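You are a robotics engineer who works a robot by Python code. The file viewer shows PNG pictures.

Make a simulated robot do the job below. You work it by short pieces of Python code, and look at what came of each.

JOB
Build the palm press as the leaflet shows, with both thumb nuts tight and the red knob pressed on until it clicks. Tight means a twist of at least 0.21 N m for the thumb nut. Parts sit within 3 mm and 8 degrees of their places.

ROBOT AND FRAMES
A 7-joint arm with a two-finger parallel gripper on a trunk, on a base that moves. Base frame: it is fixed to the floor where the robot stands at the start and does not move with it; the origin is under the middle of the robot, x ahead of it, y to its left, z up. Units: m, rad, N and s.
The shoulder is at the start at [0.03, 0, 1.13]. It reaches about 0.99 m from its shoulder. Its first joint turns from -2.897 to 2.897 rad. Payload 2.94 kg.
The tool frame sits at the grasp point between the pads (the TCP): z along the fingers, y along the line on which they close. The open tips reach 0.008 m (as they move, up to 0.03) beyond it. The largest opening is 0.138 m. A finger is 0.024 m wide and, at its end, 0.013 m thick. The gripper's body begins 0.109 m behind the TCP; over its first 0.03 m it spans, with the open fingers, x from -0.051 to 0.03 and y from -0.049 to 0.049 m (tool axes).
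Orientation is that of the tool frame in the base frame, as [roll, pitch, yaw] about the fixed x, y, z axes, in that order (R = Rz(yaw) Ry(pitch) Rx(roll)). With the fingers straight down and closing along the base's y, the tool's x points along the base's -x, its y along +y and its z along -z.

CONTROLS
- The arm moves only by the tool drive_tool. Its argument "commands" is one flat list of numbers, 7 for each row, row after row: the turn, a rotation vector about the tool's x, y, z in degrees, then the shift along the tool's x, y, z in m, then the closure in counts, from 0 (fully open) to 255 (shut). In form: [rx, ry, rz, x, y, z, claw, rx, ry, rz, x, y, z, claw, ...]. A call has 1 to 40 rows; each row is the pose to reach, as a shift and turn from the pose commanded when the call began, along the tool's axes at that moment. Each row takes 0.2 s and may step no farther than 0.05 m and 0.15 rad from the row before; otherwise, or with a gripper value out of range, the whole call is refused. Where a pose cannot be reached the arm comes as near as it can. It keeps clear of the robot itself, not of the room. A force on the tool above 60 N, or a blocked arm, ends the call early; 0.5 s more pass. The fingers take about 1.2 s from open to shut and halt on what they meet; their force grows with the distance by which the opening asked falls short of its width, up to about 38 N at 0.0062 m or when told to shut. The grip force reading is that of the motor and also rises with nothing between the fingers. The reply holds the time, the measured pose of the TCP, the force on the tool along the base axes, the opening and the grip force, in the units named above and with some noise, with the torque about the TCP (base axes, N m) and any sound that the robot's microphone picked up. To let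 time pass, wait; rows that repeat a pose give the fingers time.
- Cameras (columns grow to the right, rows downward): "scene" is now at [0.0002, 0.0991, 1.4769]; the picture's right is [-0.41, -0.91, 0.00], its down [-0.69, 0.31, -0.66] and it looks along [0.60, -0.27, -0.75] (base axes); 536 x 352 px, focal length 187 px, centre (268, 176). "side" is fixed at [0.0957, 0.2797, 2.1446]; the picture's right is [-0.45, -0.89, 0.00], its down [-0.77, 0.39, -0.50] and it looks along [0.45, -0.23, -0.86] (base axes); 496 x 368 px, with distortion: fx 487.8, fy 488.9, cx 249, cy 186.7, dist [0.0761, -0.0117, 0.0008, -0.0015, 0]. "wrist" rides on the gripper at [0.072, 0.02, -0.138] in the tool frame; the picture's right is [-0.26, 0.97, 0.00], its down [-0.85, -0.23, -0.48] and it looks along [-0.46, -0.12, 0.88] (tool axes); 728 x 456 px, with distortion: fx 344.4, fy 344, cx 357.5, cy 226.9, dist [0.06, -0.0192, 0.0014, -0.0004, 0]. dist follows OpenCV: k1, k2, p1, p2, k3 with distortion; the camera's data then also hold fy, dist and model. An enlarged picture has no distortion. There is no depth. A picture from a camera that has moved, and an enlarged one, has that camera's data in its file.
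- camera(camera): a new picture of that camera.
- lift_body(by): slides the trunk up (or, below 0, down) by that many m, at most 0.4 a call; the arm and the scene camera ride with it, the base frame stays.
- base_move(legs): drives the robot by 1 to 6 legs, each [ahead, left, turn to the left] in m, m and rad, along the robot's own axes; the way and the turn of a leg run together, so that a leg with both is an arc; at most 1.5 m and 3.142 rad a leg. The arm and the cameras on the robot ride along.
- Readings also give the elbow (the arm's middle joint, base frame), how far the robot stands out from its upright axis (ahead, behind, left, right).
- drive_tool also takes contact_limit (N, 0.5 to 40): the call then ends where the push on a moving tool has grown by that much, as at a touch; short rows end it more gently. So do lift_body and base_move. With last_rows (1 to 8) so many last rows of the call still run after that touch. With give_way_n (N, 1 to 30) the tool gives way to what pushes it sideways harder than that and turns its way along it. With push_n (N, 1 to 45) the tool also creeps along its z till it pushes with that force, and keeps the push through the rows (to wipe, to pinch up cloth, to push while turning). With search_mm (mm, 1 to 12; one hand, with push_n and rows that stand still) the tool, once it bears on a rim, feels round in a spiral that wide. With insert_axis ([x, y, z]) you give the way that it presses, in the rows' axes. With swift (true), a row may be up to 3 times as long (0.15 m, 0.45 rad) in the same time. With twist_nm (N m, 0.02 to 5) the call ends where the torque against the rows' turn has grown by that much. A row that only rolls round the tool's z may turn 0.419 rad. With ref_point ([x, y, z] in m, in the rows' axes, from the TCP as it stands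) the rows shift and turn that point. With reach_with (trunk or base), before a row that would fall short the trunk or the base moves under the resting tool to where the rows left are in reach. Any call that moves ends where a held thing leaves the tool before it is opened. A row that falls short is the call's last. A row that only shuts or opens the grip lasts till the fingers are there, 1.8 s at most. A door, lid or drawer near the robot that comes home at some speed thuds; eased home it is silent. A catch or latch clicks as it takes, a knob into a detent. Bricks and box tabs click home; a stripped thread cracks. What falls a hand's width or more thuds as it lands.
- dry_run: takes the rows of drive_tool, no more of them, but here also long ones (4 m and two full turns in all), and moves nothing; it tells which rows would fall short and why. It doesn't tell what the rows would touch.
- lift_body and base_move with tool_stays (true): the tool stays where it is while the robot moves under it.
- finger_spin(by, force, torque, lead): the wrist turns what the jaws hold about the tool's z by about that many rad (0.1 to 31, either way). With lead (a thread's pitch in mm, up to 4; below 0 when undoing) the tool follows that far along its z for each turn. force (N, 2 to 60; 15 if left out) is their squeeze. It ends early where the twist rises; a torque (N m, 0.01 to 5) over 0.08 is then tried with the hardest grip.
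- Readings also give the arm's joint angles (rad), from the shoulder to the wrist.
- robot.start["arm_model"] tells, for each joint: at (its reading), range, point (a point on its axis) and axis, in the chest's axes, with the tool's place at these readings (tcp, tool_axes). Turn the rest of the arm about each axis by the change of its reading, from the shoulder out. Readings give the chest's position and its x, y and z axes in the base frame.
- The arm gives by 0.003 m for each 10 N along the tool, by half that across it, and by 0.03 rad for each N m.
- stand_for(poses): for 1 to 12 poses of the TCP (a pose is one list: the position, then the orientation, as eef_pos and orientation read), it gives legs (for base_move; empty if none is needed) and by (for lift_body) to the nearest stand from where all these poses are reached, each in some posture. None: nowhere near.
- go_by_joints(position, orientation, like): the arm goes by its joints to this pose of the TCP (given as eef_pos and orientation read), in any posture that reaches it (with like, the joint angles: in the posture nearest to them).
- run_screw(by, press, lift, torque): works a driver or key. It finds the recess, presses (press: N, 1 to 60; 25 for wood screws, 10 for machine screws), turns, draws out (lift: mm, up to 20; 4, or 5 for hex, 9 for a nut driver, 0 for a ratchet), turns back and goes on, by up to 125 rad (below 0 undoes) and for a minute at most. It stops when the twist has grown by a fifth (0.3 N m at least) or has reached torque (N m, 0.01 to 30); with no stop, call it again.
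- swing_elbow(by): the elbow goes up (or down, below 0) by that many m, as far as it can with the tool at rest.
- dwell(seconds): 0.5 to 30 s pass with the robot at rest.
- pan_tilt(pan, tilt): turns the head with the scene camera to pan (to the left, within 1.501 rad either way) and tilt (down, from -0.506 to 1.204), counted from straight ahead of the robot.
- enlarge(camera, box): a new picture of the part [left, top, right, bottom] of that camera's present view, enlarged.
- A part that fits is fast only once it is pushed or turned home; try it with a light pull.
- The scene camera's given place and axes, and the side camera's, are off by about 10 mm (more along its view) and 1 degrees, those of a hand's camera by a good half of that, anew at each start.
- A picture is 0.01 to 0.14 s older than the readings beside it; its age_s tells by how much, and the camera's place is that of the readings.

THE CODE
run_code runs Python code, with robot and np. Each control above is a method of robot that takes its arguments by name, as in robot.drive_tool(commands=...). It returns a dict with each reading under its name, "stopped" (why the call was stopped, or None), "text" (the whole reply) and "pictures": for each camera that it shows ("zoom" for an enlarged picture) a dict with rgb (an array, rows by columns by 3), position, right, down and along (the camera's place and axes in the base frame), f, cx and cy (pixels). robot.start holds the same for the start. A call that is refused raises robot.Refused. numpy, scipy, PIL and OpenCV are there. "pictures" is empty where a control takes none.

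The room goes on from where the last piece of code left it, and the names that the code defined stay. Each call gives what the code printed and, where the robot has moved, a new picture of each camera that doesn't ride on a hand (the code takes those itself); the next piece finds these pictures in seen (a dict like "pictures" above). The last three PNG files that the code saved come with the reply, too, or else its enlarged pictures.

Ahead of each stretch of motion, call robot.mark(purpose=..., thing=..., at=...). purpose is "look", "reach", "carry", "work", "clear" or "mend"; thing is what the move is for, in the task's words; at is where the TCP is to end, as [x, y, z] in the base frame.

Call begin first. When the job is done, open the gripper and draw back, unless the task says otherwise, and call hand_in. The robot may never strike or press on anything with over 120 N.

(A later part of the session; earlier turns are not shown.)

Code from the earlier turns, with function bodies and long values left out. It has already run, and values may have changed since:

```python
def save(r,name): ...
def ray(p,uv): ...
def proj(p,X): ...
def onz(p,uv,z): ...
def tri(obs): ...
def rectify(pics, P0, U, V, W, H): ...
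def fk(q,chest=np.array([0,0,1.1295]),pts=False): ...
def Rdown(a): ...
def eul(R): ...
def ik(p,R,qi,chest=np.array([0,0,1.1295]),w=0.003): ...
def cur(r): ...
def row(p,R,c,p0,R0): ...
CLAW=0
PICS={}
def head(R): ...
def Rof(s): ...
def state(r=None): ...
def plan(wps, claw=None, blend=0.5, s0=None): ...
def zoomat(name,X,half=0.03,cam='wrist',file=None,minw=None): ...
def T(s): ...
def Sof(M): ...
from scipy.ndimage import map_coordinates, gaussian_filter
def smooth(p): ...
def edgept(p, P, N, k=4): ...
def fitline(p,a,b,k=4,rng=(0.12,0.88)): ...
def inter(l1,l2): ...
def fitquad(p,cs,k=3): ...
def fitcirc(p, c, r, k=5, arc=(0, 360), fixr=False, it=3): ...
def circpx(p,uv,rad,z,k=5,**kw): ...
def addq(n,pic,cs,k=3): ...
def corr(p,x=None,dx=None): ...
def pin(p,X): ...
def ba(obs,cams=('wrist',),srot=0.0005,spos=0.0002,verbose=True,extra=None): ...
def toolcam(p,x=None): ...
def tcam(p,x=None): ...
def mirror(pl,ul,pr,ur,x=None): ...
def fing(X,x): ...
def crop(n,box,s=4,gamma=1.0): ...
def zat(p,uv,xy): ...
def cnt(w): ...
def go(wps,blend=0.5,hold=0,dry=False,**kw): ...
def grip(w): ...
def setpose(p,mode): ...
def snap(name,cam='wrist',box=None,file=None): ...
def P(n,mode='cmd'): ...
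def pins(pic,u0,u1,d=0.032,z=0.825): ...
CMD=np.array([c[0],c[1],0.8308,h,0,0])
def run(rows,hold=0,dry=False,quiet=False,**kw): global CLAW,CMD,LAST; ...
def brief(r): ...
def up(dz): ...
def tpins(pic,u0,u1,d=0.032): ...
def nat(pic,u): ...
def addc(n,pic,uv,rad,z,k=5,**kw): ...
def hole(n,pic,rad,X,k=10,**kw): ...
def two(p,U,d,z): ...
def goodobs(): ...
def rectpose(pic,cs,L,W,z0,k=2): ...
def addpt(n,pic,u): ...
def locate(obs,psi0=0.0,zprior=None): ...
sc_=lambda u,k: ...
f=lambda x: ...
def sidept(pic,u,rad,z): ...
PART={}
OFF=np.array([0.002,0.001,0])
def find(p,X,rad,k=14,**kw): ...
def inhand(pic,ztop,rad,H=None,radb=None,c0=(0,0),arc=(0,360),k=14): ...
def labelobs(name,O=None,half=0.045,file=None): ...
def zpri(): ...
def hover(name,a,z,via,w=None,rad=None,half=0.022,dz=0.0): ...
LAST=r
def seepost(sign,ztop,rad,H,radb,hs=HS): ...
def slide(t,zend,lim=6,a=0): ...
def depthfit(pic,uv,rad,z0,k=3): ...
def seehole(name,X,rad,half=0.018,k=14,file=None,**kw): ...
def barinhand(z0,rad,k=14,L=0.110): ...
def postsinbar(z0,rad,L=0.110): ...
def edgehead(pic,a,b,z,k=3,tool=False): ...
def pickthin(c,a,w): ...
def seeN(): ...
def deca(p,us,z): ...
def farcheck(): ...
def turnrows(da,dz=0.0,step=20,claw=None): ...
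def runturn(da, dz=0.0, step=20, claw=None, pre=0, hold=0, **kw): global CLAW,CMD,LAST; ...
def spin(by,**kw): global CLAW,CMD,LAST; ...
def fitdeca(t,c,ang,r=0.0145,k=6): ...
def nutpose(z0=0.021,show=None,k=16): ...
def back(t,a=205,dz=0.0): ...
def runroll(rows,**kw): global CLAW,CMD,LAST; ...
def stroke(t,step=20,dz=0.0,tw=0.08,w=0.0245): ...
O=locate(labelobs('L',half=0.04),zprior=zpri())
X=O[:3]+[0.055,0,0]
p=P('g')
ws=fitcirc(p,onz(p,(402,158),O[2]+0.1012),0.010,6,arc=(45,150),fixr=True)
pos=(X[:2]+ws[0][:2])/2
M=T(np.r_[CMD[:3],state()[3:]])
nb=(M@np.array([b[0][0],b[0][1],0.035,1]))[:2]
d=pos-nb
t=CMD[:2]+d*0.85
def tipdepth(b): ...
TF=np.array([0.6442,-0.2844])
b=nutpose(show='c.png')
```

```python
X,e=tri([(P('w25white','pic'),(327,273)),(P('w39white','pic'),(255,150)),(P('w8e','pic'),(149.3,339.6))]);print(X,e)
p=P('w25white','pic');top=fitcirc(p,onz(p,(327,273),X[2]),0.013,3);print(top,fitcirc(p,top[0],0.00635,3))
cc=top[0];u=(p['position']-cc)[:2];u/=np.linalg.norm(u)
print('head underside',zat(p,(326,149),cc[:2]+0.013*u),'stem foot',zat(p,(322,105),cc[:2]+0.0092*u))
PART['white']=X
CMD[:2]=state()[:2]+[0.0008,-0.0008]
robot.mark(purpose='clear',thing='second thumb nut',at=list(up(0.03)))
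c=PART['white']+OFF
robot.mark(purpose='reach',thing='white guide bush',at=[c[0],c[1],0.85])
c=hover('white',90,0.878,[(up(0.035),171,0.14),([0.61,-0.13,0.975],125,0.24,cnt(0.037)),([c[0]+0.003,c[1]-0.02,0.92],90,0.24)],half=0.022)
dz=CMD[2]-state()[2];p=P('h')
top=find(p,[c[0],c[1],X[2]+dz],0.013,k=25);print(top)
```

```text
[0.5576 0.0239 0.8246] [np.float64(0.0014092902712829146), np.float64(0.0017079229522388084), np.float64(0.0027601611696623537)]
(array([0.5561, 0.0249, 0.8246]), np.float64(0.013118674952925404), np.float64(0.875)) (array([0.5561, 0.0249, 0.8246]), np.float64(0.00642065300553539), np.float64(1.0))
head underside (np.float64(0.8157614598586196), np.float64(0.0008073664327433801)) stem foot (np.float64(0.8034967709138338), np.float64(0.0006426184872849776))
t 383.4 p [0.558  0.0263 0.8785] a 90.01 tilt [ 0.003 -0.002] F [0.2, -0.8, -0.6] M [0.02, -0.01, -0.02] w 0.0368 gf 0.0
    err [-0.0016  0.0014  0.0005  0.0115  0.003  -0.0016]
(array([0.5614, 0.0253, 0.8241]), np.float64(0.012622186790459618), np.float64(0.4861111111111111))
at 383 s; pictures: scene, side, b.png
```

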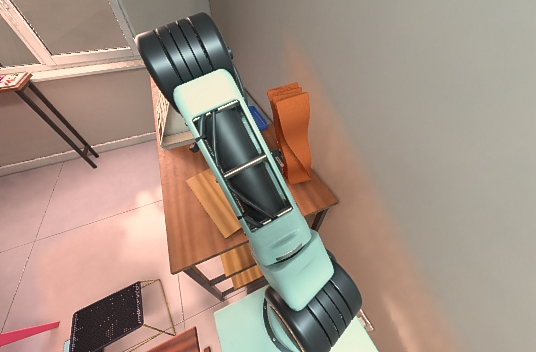

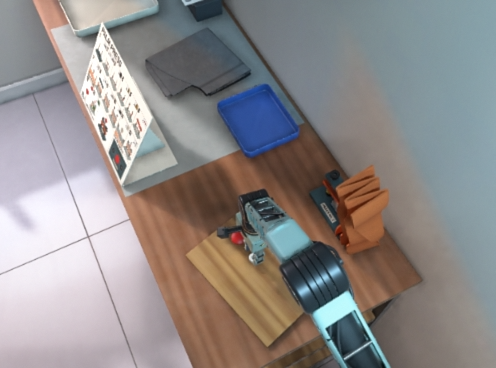

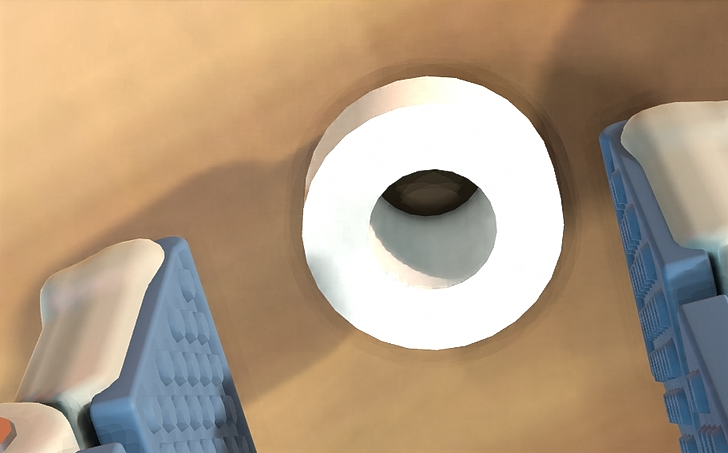

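```python
for z in (0.825,0.828):
    print(z,fitcirc(p,onz(p,(433,229),z+dz),0.00635,3),fitcirc(p,onz(p,(433,229),z+dz),0.013,4,arc=(170,370)))
top=fitcirc(p,onz(p,(433,229),0.8275+dz),0.00635,3);c=top[0]
for H in (0.020,0.022):print(H,fitcirc(p,c-[0,0,H],0.00635,8,arc=(225,315),fixr=True)[0]-c)
go([([c[0],c[1],0.850+dz*0.5],90,0.05)],blend=0.3)
zoomat('g',up(-0.022),half=0.022,file='a.png');
```

```text
0.825 (array([0.5608, 0.0223, 0.8245]), np.float64(0.006409989733994091), np.float64(0.7638888888888888)) (array([0.5608, 0.0223, 0.8245]), np.float64(0.013124941038351056), np.float64(0.9722222222222222))
0.828 (array([0.561 , 0.0234, 0.8275]), np.float64(0.006311245927508734), np.float64(0.7638888888888888)) (array([0.561 , 0.0234, 0.8275]), np.float64(0.012922780908555196), np.float64(0.9722222222222222))
0.02 [ 0.      0.0004 -0.02  ]
0.022 [-0.0001 -0.0003 -0.022 ]
t 384.7 p [0.5595 0.0224 0.8499] a 90.01 tilt [ 0.003 -0.002] F [-0.3, 1.3, 0.1] M [0.0, -0.01, 0.0] w 0.0368 gf 0.0
    err [-0.0015 -0.0008  0.0001  0.0115  0.003  -0.0016]
at 385 s; pictures: scene, side, a.png
```

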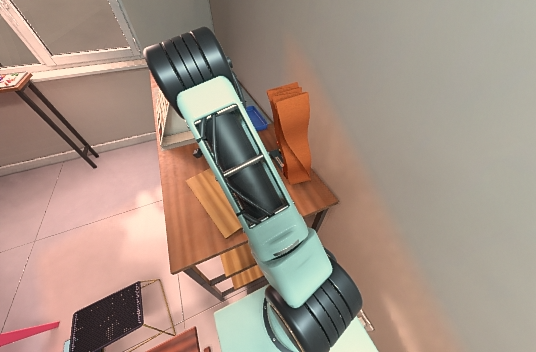

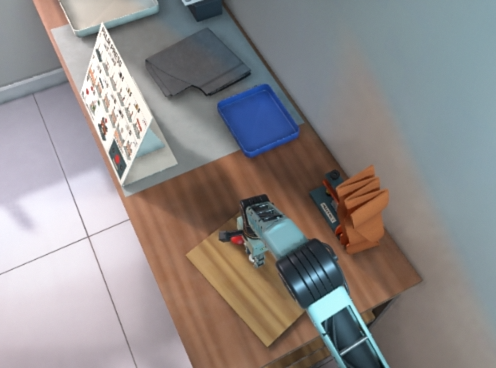

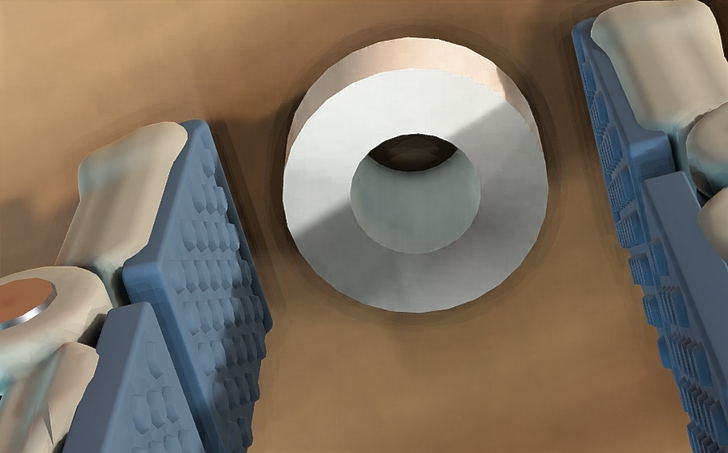

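```python
t_=tcam(PICS['g']);m,q_=depthfit('g',(415,193),0.00635,0.023);print(m,q_,'head underside',zat(t_,(415,38),m[:2]+0.013*np.array([0.965,0.26])))
grip(0.0222)
zoomat('g',up(-0.022),half=0.022,file='c.png');m=inhand('g',0.023,0.00635,0.008,0.013,c0=m[:2],k=8)
if LAST['finger_force']>5:
    robot.mark(purpose='carry',thing='white guide bush',at=[0.589,-0.284,0.947])
    go([(up(0.04),90,0.08),([0.57,-0.07,0.945],90,0.15),([0.587,-0.235,0.978],90,0.15),([0.589,-0.2845-m[0],0.969],90,0.07)],blend=0.7)
    zoomat('g',up(-0.035),half=0.022,file='a.png');snap('w',file='b.png');m=inhand('g',0.023,0.00635,0.008,0.013,c0=m[:2],k=8)
```

```text
[0.0013 0.0003 0.022 ] 0.9722222222222222 head underside (np.float64(0.03051979232470775), np.float64(3.4967215616395485e-05))
t 386.1 p [0.5595 0.0225 0.8499] a 90.01 tilt [ 0.003 -0.002] F [-0.03, -0.13, -0.02] M [-0.01, -0.01, 0.03] w 0.0253 gf 15.1
    err [-0.0015 -0.0007  0.0001  0.0115  0.003  -0.0016]
in hand top [0.0005 0.     0.023 ] r 0.0064 q 0.97
   bottom [0.0009 0.0001 0.031 ] 1.0
t 390.2 p [ 0.5875 -0.2852  0.9698] a 90.01 tilt [ 0.003 -0.004] F [-0.4, -0.1, -0.1] M [0.04, -0.01, 0.01] w 0.0253 gf 14.5
    err [-0.0015 -0.0002  0.0008  0.0114  0.003  -0.0036]
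in hand top [0.0005 0.     0.023 ] r 0.0064 q 0.85
   bottom [0.0009 0.0001 0.031 ] 1.0
at 390 s; pictures: scene, side, c.png, a.png, b.png
```

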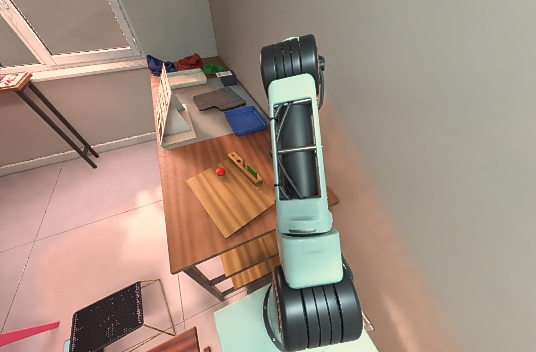

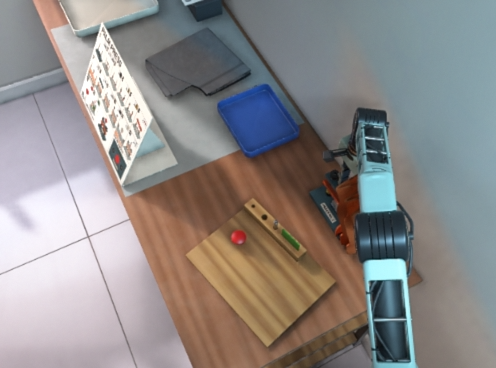

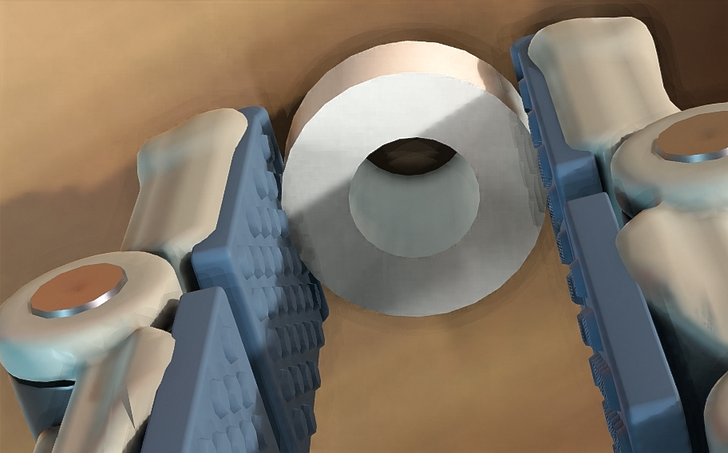

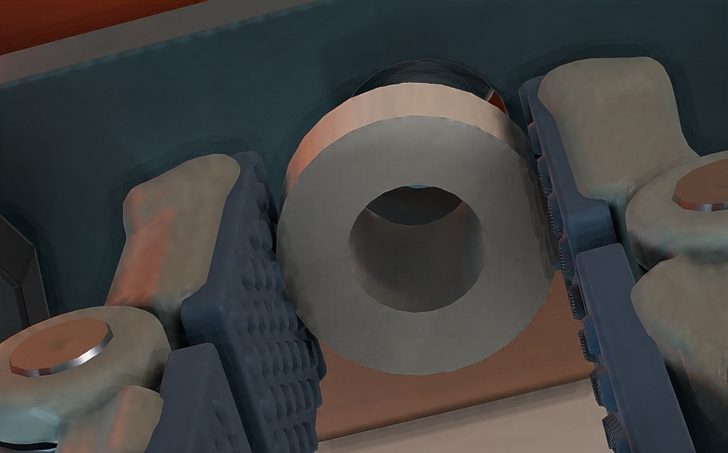

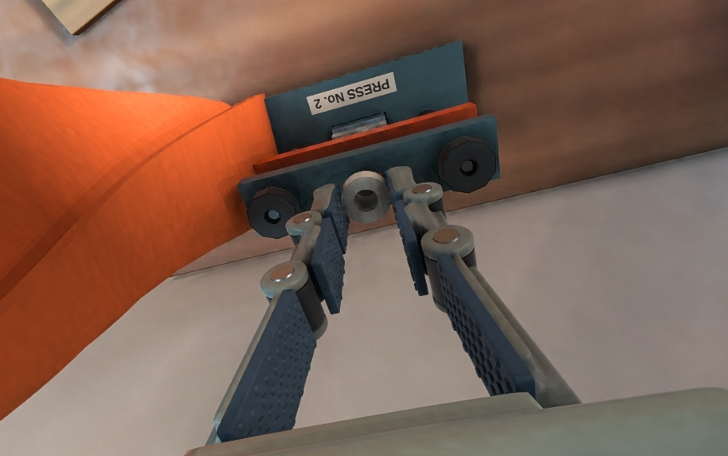

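```python
import inspect
print(CMD, CLAW)
print(state())
```

```text
<lambda> (u, k)
[ 0.589 -0.285  0.969 90.     0.     0.   ] 214
[ 0.5875 -0.2852  0.9698 90.0114  0.003  -0.0036]
at 390 s; pictures: none, as the robot has not moved
```

```python
snap('w60','wrist',file='w60.png')
```

```text
at 390 s; pictures: w60.png
```

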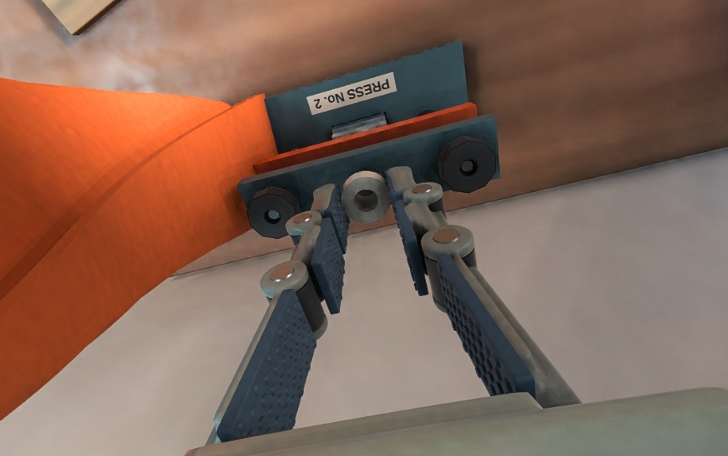

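```python
O=locate(labelobs('L',half=0.04),zprior=zpri())
zoomat('g',[0.589,-0.284,0.925],half=0.022,file='g.png')
p=P('g')
cb=inhand('g',0.0225,0.013)
Rm=Rof(CMD)
print('bush in cmd frame',CMD[:3]+Rm@cb)
for nm,x in (('n',0.5342),('f',0.6442)):
    zoomat('post'+nm,[x,-0.2843,0.933],half=0.02)
    q=P('post'+nm)
    print(nm,find(q,[x,-0.2843,0.9345],0.015,k=14), find(q,[x,-0.2843,0.931],0.004,k=8))
uv=np.array([[428,59],[352,95],[508,112]])
print([onz(p,u,0.916) for u in uv])
```

```text
press at [ 0.5899 -0.2848  0.8189] psi -0.02 res [ 0.3 -0.  -0.2  0.1 -0.3 -0.1  0.2 -0.1 -0.1  0.7]
in hand top [0.0007 0.0001 0.0225] r 0.0130 q 0.86
bush in cmd frame [ 0.5891 -0.2843  0.9465]
n (array([ 0.5352, -0.2839,  0.9345]), np.float64(0.015144906582675035), np.float64(0.3472222222222222)) (array([ 0.5343, -0.2844,  0.931 ]), np.float64(0.0037618115850332774), np.float64(0.3472222222222222))
f (array([ 0.6443, -0.2842,  0.9345]), np.float64(0.015058949616170233), np.float64(0.2916666666666667)) (array([ 0.6444, -0.2848,  0.931 ]), np.float64(0.0037370089973628425), np.float64(0.375))
[array([ 0.5935, -0.2726,  0.916 ]), array([ 0.5853, -0.2742,  0.916 ]), array([ 0.5998, -0.2799,  0.916 ])]
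at 390 s; pictures: g.png
```

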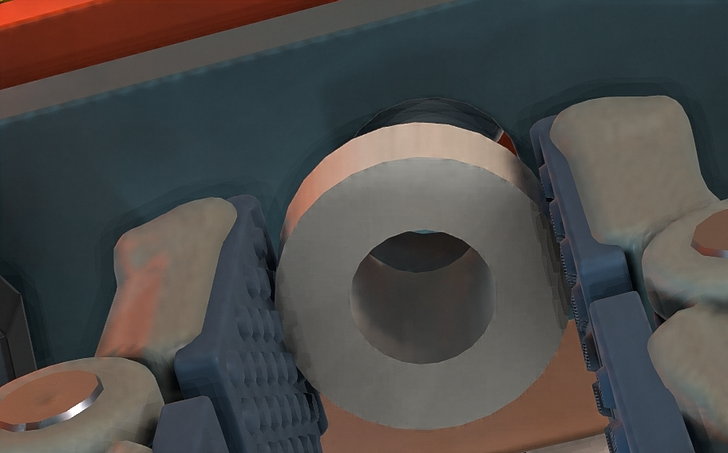

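```python
zoomat('g2',[0.591,-0.276,0.916],half=0.012,file='g2.png')
p=P('g2')
print(p['rgb'].shape)
for r0 in (0.0095,0.0105,0.0115):
    print(fitcirc(p,[0.5902,-0.2724-r0,0.916],r0,k=10,arc=(30,115)))
q=P('g')
print([onz(q,u,0.916) for u in ([0,122],[200,70],[420,5])])
```

```text
(453, 728, 3)
(array([ 0.59  , -0.2811,  0.916 ]), np.float64(0.009551606982790013), np.float64(0.25))
(array([ 0.5904, -0.2811,  0.916 ]), np.float64(0.009633605746688286), np.float64(0.25))
(array([ 0.5907, -0.2795,  0.916 ]), np.float64(0.008177293234436762), np.float64(0.18055555555555555))
[array([ 0.5506, -0.2678,  0.916 ]), array([ 0.5715, -0.2679,  0.916 ]), array([ 0.594 , -0.2672,  0.916 ])]
at 390 s; pictures: g2.png
```

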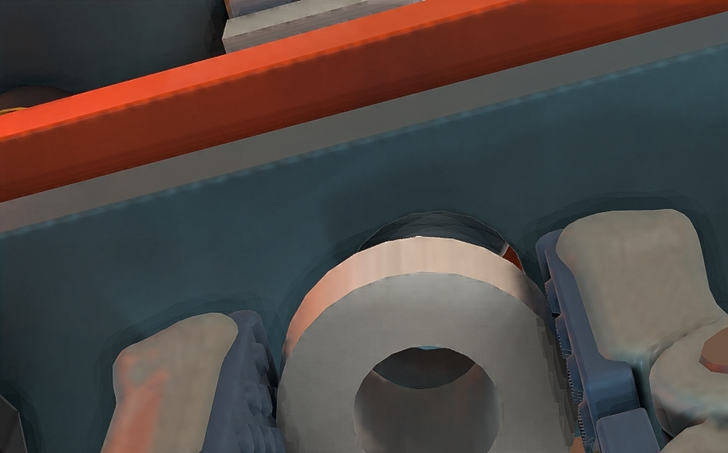

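```python
p=P('g2')
print([onz(p,u,0.916) for u in ([428,212],[358,252],[522,268])])
for r0 in (0.0095,):
    print(fitcirc(p,[0.5897,-0.2852,0.916],r0,k=6,arc=(25,115),fixr=True))
    print(fitcirc(p,[0.5897,-0.2852,0.916],r0,k=6,arc=(25,115),fixr=False))
print([onz(p,u,0.916) for u in ([0,237],[300,150],[728,45])])
```

```text
[array([ 0.5921, -0.2764,  0.916 ]), array([ 0.5844, -0.2785,  0.916 ]), array([ 0.5997, -0.2844,  0.916 ])]
(array([ 0.5903, -0.2857,  0.916 ]), 0.0095, np.float64(0.7222222222222222))
(array([ 0.5905, -0.2852,  0.916 ]), np.float64(0.009072756637586435), np.float64(0.7916666666666666))
[array([ 0.5509, -0.2679,  0.916 ]), array([ 0.5817, -0.2672,  0.916 ]), array([ 0.6234, -0.268 ,  0.916 ])]
at 390 s; pictures: none, as the robot has not moved
```

```python
robot.mark(purpose='carry',thing='white guide bush',at=[0.5902,-0.2862,0.947])
r=go([([0.5902,-0.2862,0.964],90,0.025),([0.5902,-0.2862,0.9445],90,0.02)],blend=0.1,contact_limit=5)
print(CMD,state())
zoomat('g',[0.590,-0.285,0.92],half=0.022,file='g.png')
```

```text
t 392.5 p [ 0.5902 -0.2858  0.9474] a 90.01 tilt [ 0.003 -0.002] F [-0.1, 0.1, 0.3] M [0.05, 0.03, 0.02] w 0.0253 gf 14.4
    ["stopped in row 7: the force on the tool changed by as much as was asked; the commanded pose now lies on the row's line, as far along as the tool got"]
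    err [ 0.      0.0004  0.      0.0115  0.003  -0.0016]
[ 0.5902 -0.2862  0.9474 90.      0.      0.    ] [ 0.5902 -0.2858  0.9474 90.0115  0.003  -0.0016]
at 392 s; pictures: scene, side, g.png
```

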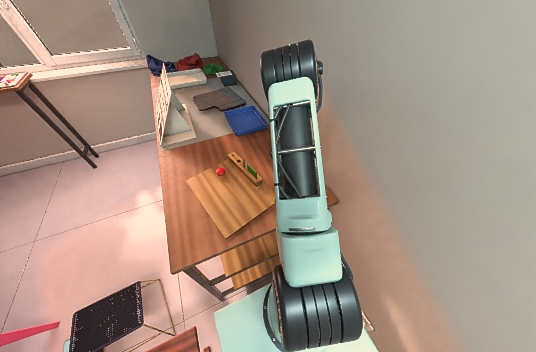

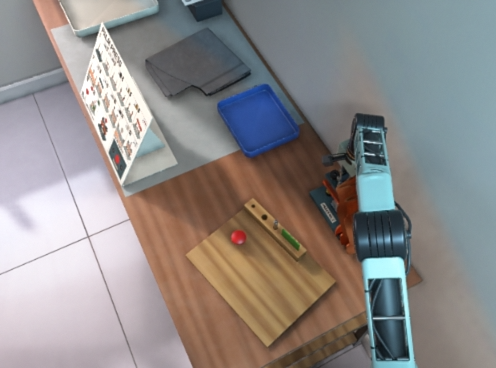

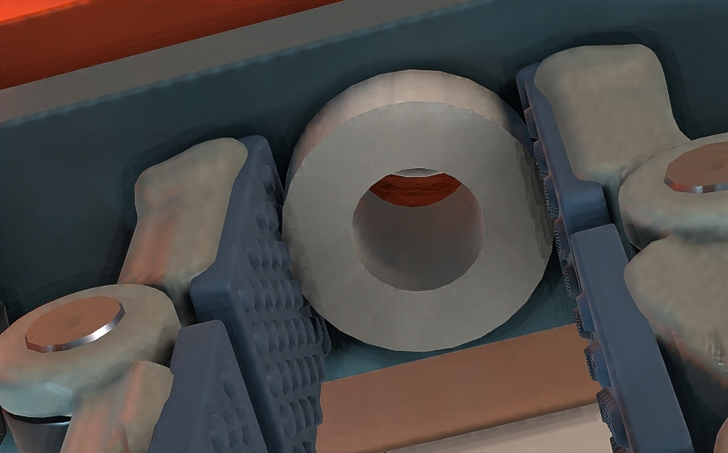

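```python
cb=inhand('g',0.0225,0.013)
robot.mark(purpose='clear',thing='white guide bush',at=[0.5902,-0.2862,0.985])
grip(0.034)
go([([0.5902,-0.2862,0.985],90,0.10)],blend=0.3)
zoomat('wb',[0.590,-0.285,0.92],half=0.03,file='a.png')
p=P('wb');print(find(p,[0.5902,-0.2855,0.924],0.013,k=10),find(p,[0.5902,-0.2855,0.924],0.00635,k=10))
from PIL import Image
Image.fromarray(PICS['w49rod']['rgb']).save('b.png')
```

```text
in hand top [0.0007 0.0001 0.0225] r 0.0130 q 0.86
t 393.0 p [ 0.5902 -0.2858  0.9478] a 90.01 tilt [ 0.003 -0.002] F [-0.23, 0.21, 0.79] M [0.0, -0.01, 0.0] w 0.0339 gf 0.0
    err [ 0.      0.0004  0.0004  0.0115  0.003  -0.0016]
t 394.2 p [ 0.591  -0.2865  0.9851] a 90.01 tilt [ 0.003 -0.004] F [0.2, 0.5, 0.3] M [-0.01, 0.01, 0.01] w 0.0339 gf 0.1
    err [ 0.0008 -0.0003  0.0001  0.0114  0.003  -0.0036]
(array([ 0.5884, -0.2852,  0.924 ]), np.float64(0.013132679027808007), np.float64(0.7777777777777778)) (array([ 0.5884, -0.2852,  0.924 ]), np.float64(0.006428724888763931), np.float64(1.0))
at 394 s; pictures: scene, side, a.png, b.png
```

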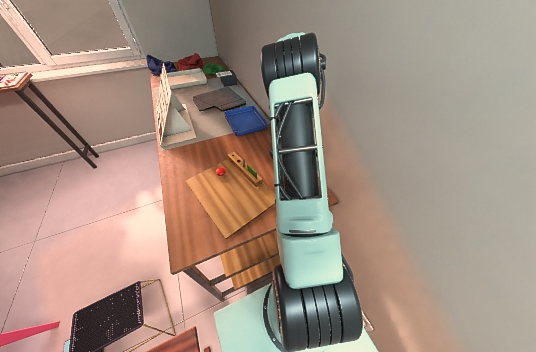

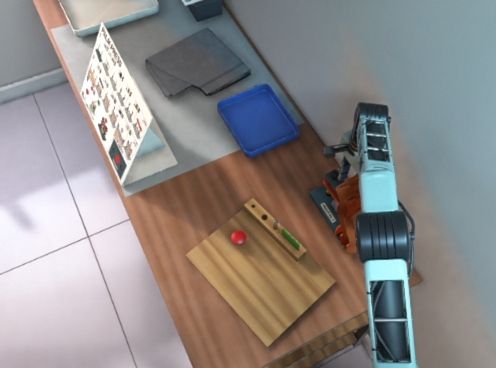

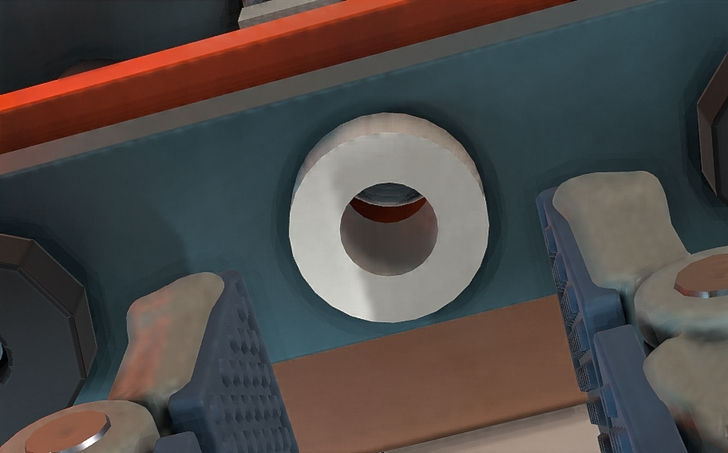

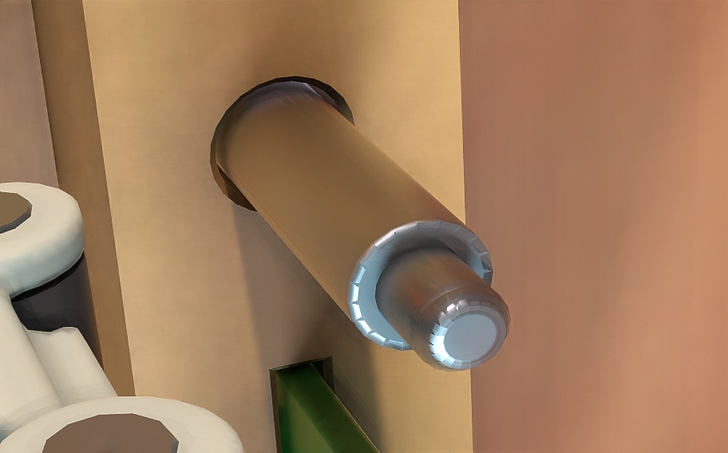

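```python
print(PART['rod'])
c=PART['rod']+OFF
robot.mark(purpose='reach',thing='push rod',at=[c[0],c[1],0.884])
go([([0.603,-0.16,0.975],45,0.22,cnt(0.028)),([c[0],c[1],0.95],16,0.2),([c[0],c[1],0.925],16,0.12)],blend=0.6)
zoomat('h',c-[0,0,0.018],half=0.03,file='b.png');PICS['h_rod']=PICS['h']
snap('w61','wrist',file='a.png')
```

```text
[ 0.6099 -0.0762  0.879 ]
t 397.3 p [ 0.6094 -0.0763  0.924 ] a 15.93 tilt [-0.002 -0.001] F [0.5, 0.0, 0.5] M [0.02, -0.01, -0.02] w 0.0284 gf 0.1
    err [-0.0025 -0.0011 -0.001  -0.0718 -0.0025 -0.0007]
at 397 s; pictures: scene, side, b.png, a.png
```

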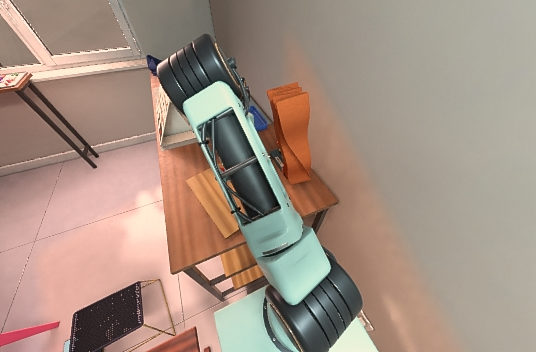

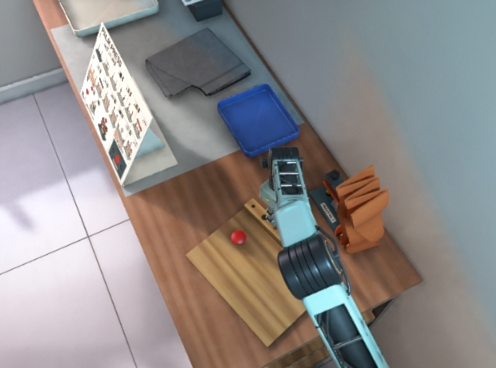

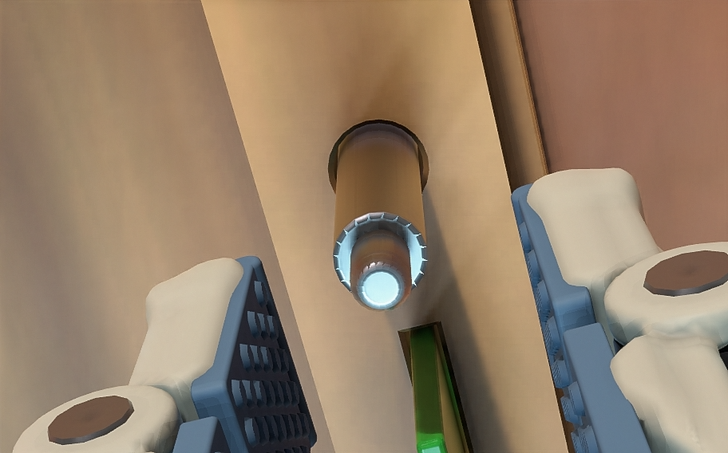

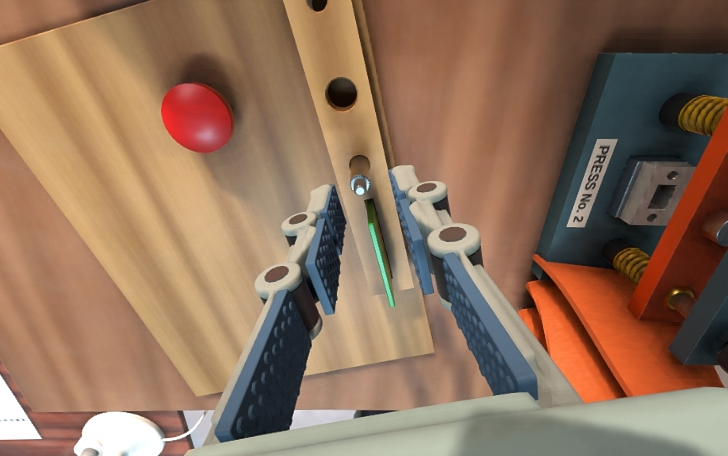

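```python
zoomat('w61knob',PART['knob']+OFF-[0,0,0.008],half=0.035,file='a.png')
zoomat('w61green',[0.552,-0.088,0.855],half=0.045,file='b.png')
p=P('h_rod');q=P('w49rod')
print('top',tri([(p,[380,288]),(q,[471,338])]))
print('shoulder',tri([(p,[380,259]),(q,[421,286])]))
print('hole',tri([(p,[379,167]),(q,[283,144])]))
for z in (0.865,0.867,0.869):
    c0=onz(p,[380,259],z);print(z,fitcirc(p,c0,0.006,k=5,arc=(-80,110)))
print(onz(p,[380,288],0.879))
c0=onz(p,[379,167],0.8375);print(fitcirc(p,c0,0.007,k=5,arc=(-60,90)))
```

```text
top (array([ 0.6114, -0.0721,  0.887 ]), [np.float64(0.00034381474708341), np.float64(0.0003438147470834438)])
shoulder (array([ 0.6113, -0.0722,  0.877 ]), [np.float64(0.0002764957551777092), np.float64(0.00027649575517792966)])
hole (array([ 0.6116, -0.0724,  0.8414]), [np.float64(0.0005338217145408895), np.float64(0.0005338217145410216)])
0.865 (array([ 0.6069, -0.0724,  0.865 ]), np.float64(0.005639410103573528), np.float64(0.7638888888888888))
0.867 (array([ 0.6077, -0.0724,  0.867 ]), np.float64(0.005583178700512144), np.float64(0.75))
0.869 (array([ 0.6099, -0.0722,  0.869 ]), np.float64(0.005206566082803908), np.float64(0.6388888888888888))
[ 0.6086 -0.0723  0.879 ]
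(array([ 0.6106, -0.0723,  0.8375]), np.float64(0.007388415242242002), np.float64(1.0))
at 397 s; pictures: a.png, b.png
```

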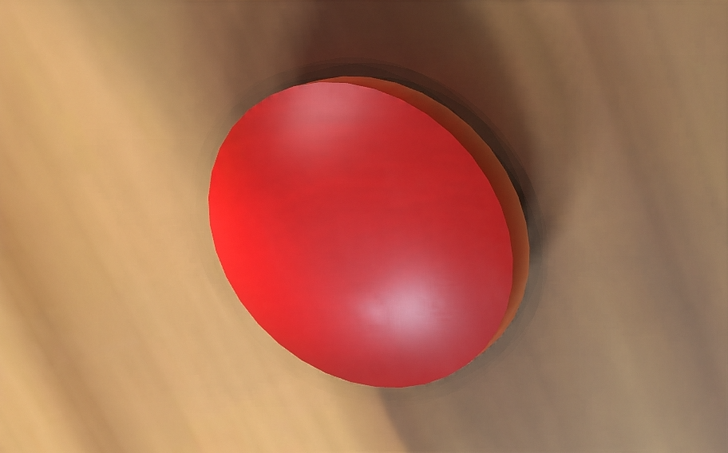

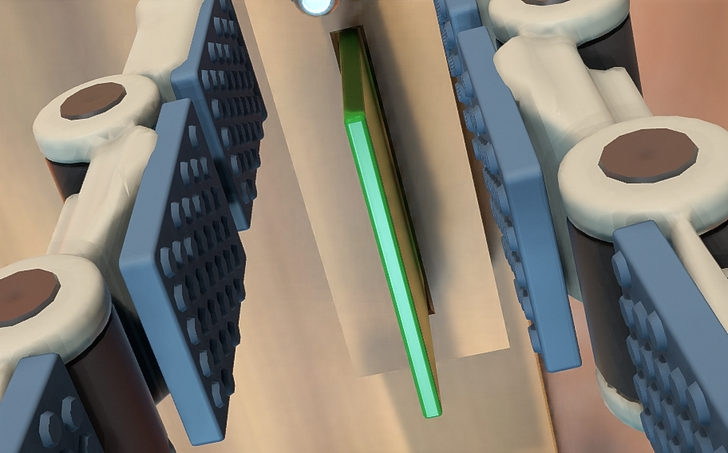

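```python
t=np.array([0.6103,-0.0723])
robot.mark(purpose='reach',thing='push rod',at=[t[0],t[1],0.886])
go([([t[0],t[1],0.91],16,0.05),([t[0],t[1],0.886],16,0.06,cnt(0.021))],blend=0.4)
zoomat('pre',[t[0],t[1],0.865],half=0.025,file='a.png')
grip(0.0075)
zoomat('g',[t[0],t[1],0.865],half=0.025,file='b.png')
```

```text
t 398.8 p [ 0.6092 -0.0714  0.8871] a 15.93 tilt [-0.003  0.001] F [0.9, 1.4, 0.8] M [0.01, 0.0, 0.02] w 0.0205 gf 0.0
    err [-0.0011  0.0009  0.0011 -0.0716 -0.003   0.0012]
t 399.9 p [ 0.6092 -0.0714  0.8871] a 15.93 tilt [-0.003  0.001] F [-0.29, -0.18, 0.19] M [-0.02, 0.0, 0.01] w 0.0117 gf 18.2
    err [-0.0011  0.0009  0.0011 -0.0716 -0.003   0.0012]
at 400 s; pictures: scene, side, a.png, b.png
```

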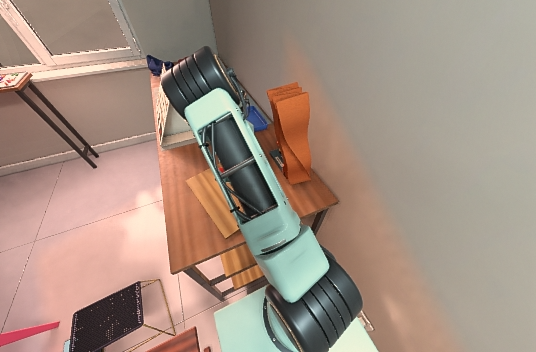

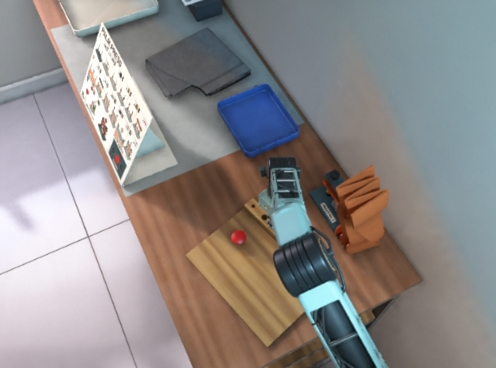

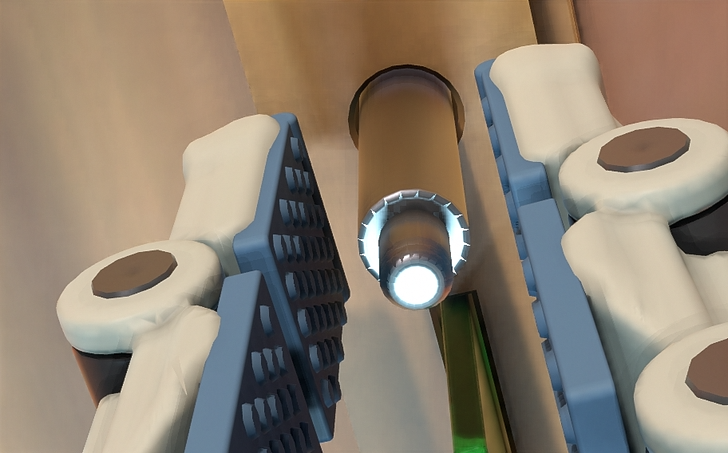

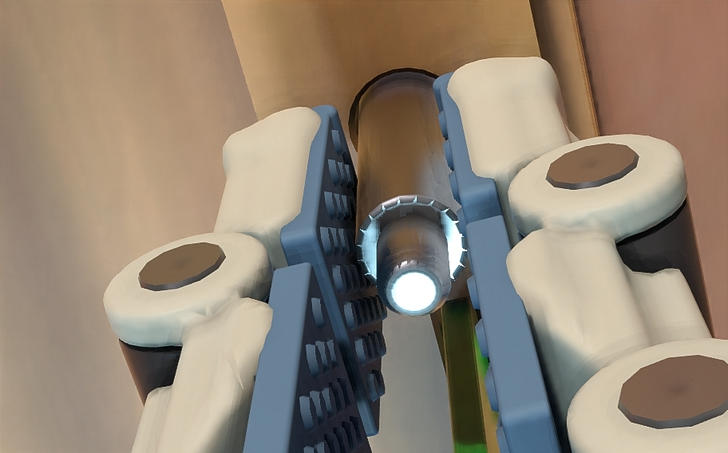

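```python
robot.mark(purpose='carry',thing='push rod',at=[0.5895,-0.285,1.012])
go([([t[0],t[1],0.93],16,0.07),([0.608,-0.095,1.0],25,0.15),([0.594,-0.24,1.018],85,0.16),([0.5895,-0.285,1.014],90,0.10)],blend=0.6)
zoomat('g',[0.5895,-0.285,0.965],half=0.04,file='b.png')
snap('w62','wrist',file='a.png')
```

```text
t 404.0 p [ 0.5882 -0.2857  1.0122] a 90.07 tilt [ 0.003 -0.001] F [0.1, 0.0, -1.7] M [0.03, 0.02, 0.02] w 0.0117 gf 18.5
    err [-0.0013 -0.0007 -0.0018  0.0689  0.003  -0.0006]
at 404 s; pictures: scene, side, b.png, a.png
```

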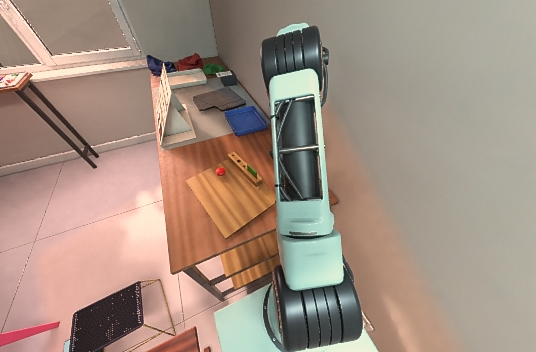

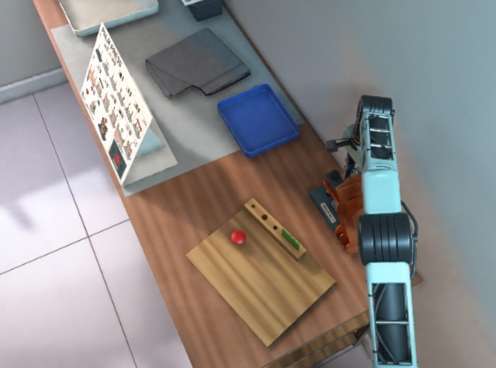

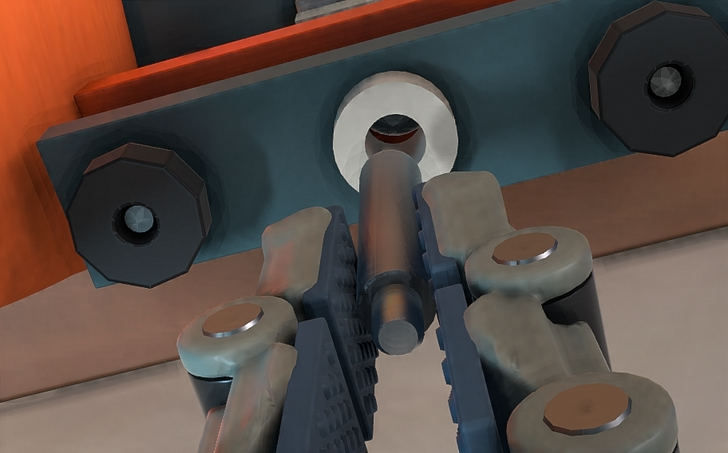

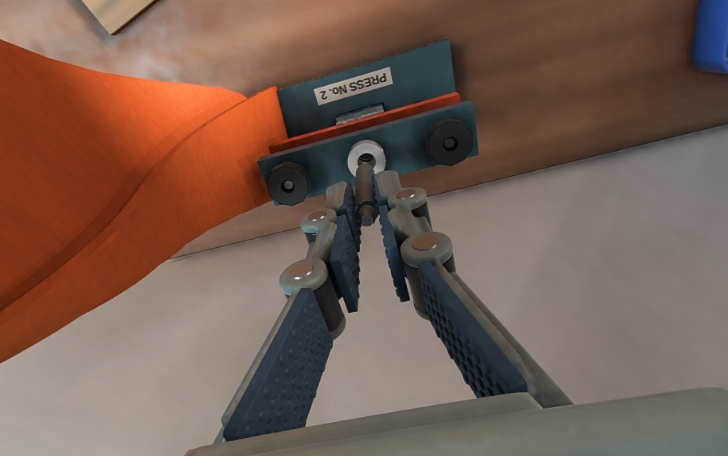

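```python
zoomat('g',[0.5895,-0.285,0.952],half=0.015,file='b.png')
p=P('g');tc=tcam(PICS['g'])
print(find(p,[0.5895,-0.285,0.924],0.013,k=14,arc=(-10,190)),find(p,[0.5895,-0.285,0.924],0.00635,k=14,arc=(-10,190)))
crop('g',[250,0,520,260],3,0.7)
```

```text
(array([ 0.5912, -0.2851,  0.924 ]), np.float64(0.013132081620118252), np.float64(0.9166666666666666)) (array([ 0.5912, -0.285 ,  0.924 ]), np.float64(0.006416672443701532), np.float64(1.0))
at 404 s; pictures: b.png
```

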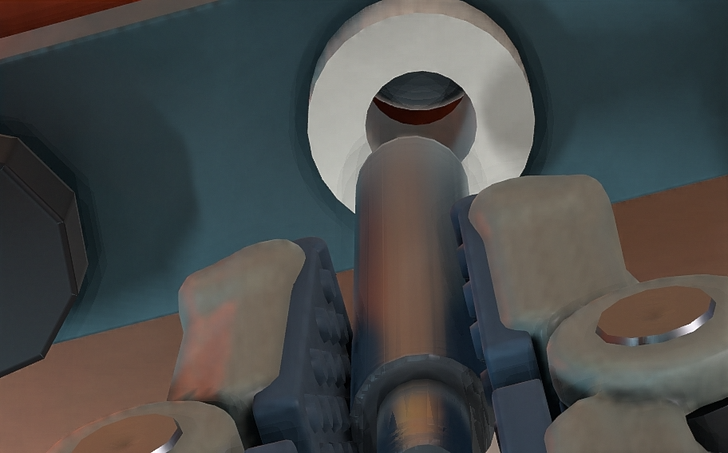

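```python
zoomat('g3',[0.5895,-0.285,0.972],half=0.012,file='a.png')
tc=tcam(PICS['g'])
for z in (0.066,0.070,0.074,0.078):
    c0=onz(tc,[411,190],z)
    print(z,fitcirc(tc,c0,0.006,k=6,arc=(-75,100)))
for z in (0.0,0.003,0.006,0.009):
    t3=tcam(PICS['g3'])
    print(z,proj(t3,[0,0,z]))
```

```text
0.066 (array([0.0006, 0.0004, 0.066 ]), np.float64(0.005888809372271087), np.float64(0.9305555555555556))
0.07 (array([-0.0008,  0.0001,  0.07  ]), np.float64(0.006002588577760693), np.float64(0.9305555555555556))
0.074 (array([-0.0021, -0.0002,  0.074 ]), np.float64(0.0061163337725342725), np.float64(0.9305555555555556))
0.078 (array([-0.0035, -0.0004,  0.078 ]), np.float64(0.006230115722179507), np.float64(0.9305555555555556))
0.0 [[427.8404 409.6201]]
0.003 [[426.8909 392.1665]]
0.006 [[425.9722 375.2777]]
0.009 [[425.0827 358.9265]]
at 404 s; pictures: a.png
```

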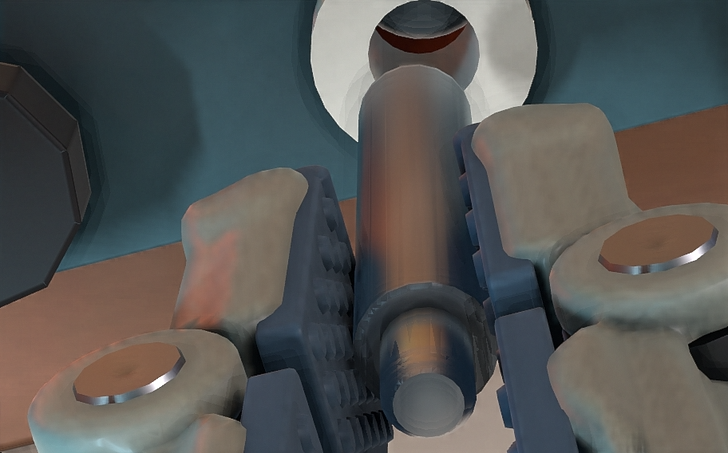

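```python
go([([0.5908,-0.2844,1.006],90,0.03),([0.5908,-0.2844,0.998],90,0.025)],blend=0.3)
zoomat('g',[0.5895,-0.285,0.935],half=0.015,file='b.png')
p=P('g');tc=tcam(PICS['g'])
print(find(p,[0.5905,-0.285,0.924],0.013,k=14,arc=(-10,190)))
cb=fitcirc(tc,[-0.0008,0.0001,0.070],0.006,k=4,arc=(-75,100),fixr=True);print(cb, CMD[:3]+Rof(CMD)@cb[0])
```

```text
t 405.5 p [ 0.5893 -0.2839  0.997 ] a 90.07 tilt [ 0.003 -0.001] F [-0.2, 0.2, -0.5] M [-0.01, -0.01, 0.01] w 0.0117 gf 18.1
    err [-0.0015  0.0005 -0.001   0.0689  0.003  -0.0006]
(array([ 0.5904, -0.2855,  0.924 ]), np.float64(0.013087379875158222), np.float64(0.8472222222222222))
(array([-0.0008,  0.0001,  0.07  ]), 0.006, np.float64(0.9722222222222222)) [ 0.5909 -0.2852  0.928 ]
at 405 s; pictures: scene, side, b.png
```

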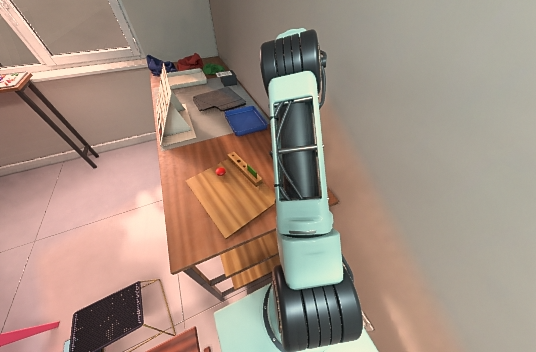

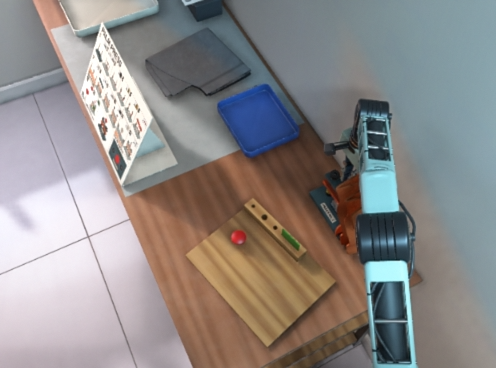

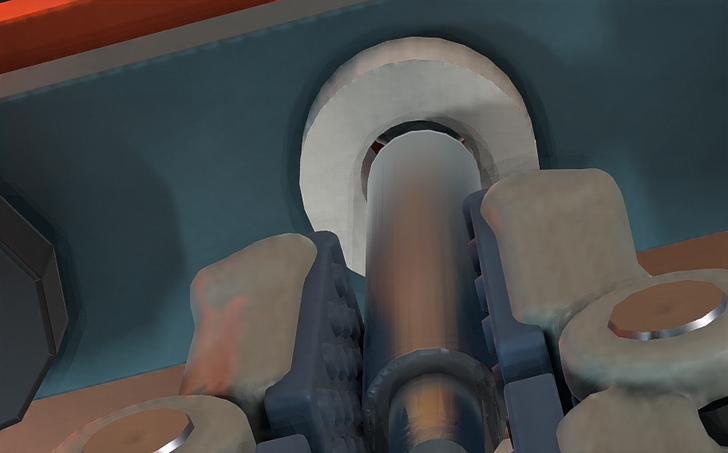

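```python
robot.mark(purpose='carry',thing='push rod',at=[0.5904,-0.2845,0.960])
r=go([([0.5904,-0.2845,0.9955],90,0.012),([0.5904,-0.2845,0.989],90,0.015),([0.5904,-0.2845,0.9565],90,0.025)],blend=0.1,contact_limit=4)
zoomat('g',[0.5895,-0.285,0.935],half=0.015,file='b.png')
```

```text
t 408.4 p [ 0.5893 -0.2842  0.9592] a 90.07 tilt [ 0.003 -0.001] F [0.6, -1.0, 1.0] M [0.0, 0.01, -0.01] w 0.0117 gf 18.6
    ["stopped in row 11: the force on the tool changed by as much as was asked; the commanded pose now lies on the row's line, as far along as the tool got"]
    err [-0.0011  0.0003  0.      0.0689  0.003  -0.0006]
at 408 s; pictures: scene, side, b.png
```

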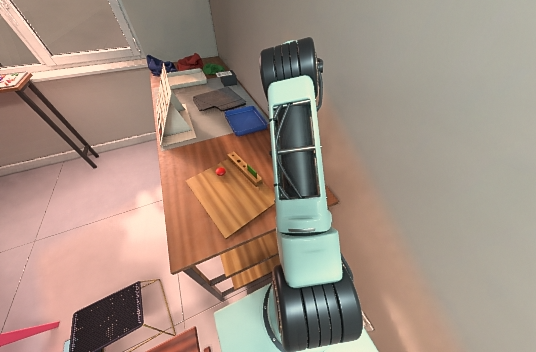

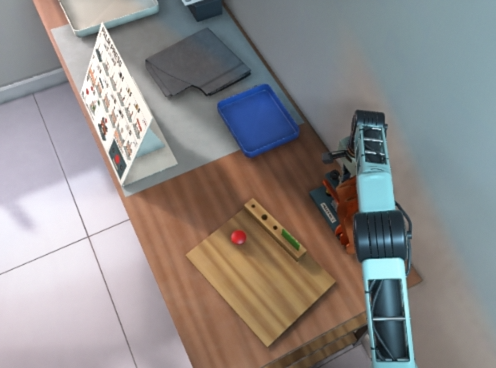

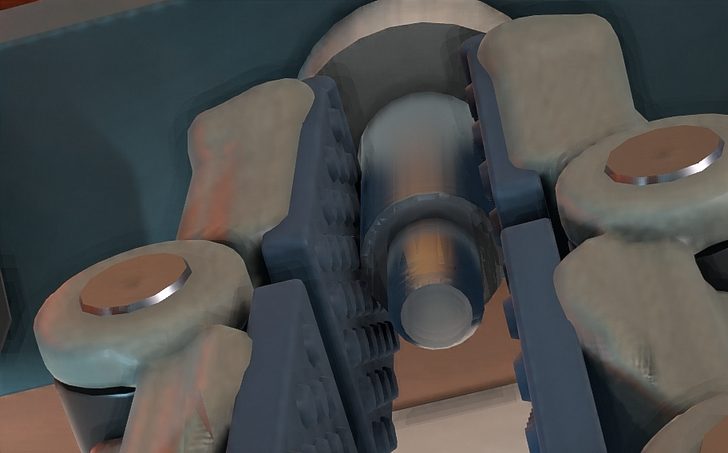

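```python
print([k for k in PICS])
ims=[PICS[k]['rgb'] for k in ('w49knob','w39knob','w25knob','w61knob')]
H=min(i.shape[0] for i in ims);W=min(i.shape[1] for i in ims)
g=np.vstack([np.hstack([ims[0][:H,:W],ims[1][:H,:W]]),np.hstack([ims[2][:H,:W],ims[3][:H,:W]])])
Image.fromarray(g).save('a.png')
for k in ('w49knob','w39knob','w25knob','w61knob'):
    p=P(k);print(k,p['position'],p['f'])
```

```text
['w1', 'w1b', 'w1c', 'w2', 'w3', 'w3b', 'w3c', 'w4', '_tmp', 'w4b', 'w4c', 'w4d', 'w4e', 'w4f', 'w4g', 'w4h', 'w5', 'w5b', 'w5c', 'w5d', 'w5e', 'w5f', 'w5g', 'w5h', 'w5i', 'f160L', 'f160R', 'sc1', 'w0', 'w6', 'w6b', 'w7b', 'w8', 'w8b', 'w8c', 'w8d', 'w8e', 'w9', 'w9b', 'w9c', 'w9d', 'w9e', 'w9f', 't0', 't1', 't2', 't3', 's2', 'w9g', 'w10', 'w11', 'w12', 'w13', 'w13b', 'w13c', 'w14', 'w15', 'w16', 'w17', 'w17b', 'w17c', 'w17d', 'w18', 'w19', 'w20', 'tz0', 'tz1', 'tz2', 'tz3', 'tz4', 'zs', 'w21', 'w21b', 'w21c', 'w21d', 'w22', 'w23', 'w23b', 'w23c', 'w23d', 'w23e', 'w24', 'w24b', 'h', 'h_spac2', 'w25', 'w25punch', 'w25rod', 'w25white', 'w25nut', 'w25knob', 'g', 'w26b', 'w26', 'w27', 'w27b', 'w27c', 'w28', 'w28b', 'w29b', 'w30', 'w31', 'w32', 'w32b', 'h_spr1', 'w33', 'L', 'S', 'w34', 'h_spr2', 'w35', 'w35white', 'w35punch', 'w35nut', 'w36', 'h_bush1', 'w37', 'w38', 'h_bush2', 'w39', 'w39white', 'w39knob', 'w39punch', 'w39bar', 'w39green', 'w40', 'h_oC', 'w41', 'hF', 'hN', 'bF', 'bN', 'w42', 'h_punch', 'sc', 'sc2', 'w43', 'w43a', 'w44', 'w45', 'h_bh2', 'w46', 'w46white', 'w47', 'w47s', 'w47e', 'w48', 'h_wash1', 'w', 'h_wash2', 'w49rod', 'w49nutA', 'w49nutB', 'w49knob', 'wl', 'h_nutA', 'F', 'n', 'h_nutB', 'h_white', 'w60', 'postn', 'postf', 'g2', 'wb', 'h_rod', 'w61', 'w61knob', 'w61green', 'pre', 'w62', 'g3']
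w49knob [ 0.6682 -0.0068  1.0091] 1433.6
w39knob [0.632  0.0413 1.0263] 1398.0
w25knob [0.7606 0.0202 1.0128] 2006.8
w61knob [ 0.684  -0.0693  1.0661] 1555.7
at 408 s; pictures: a.png
```

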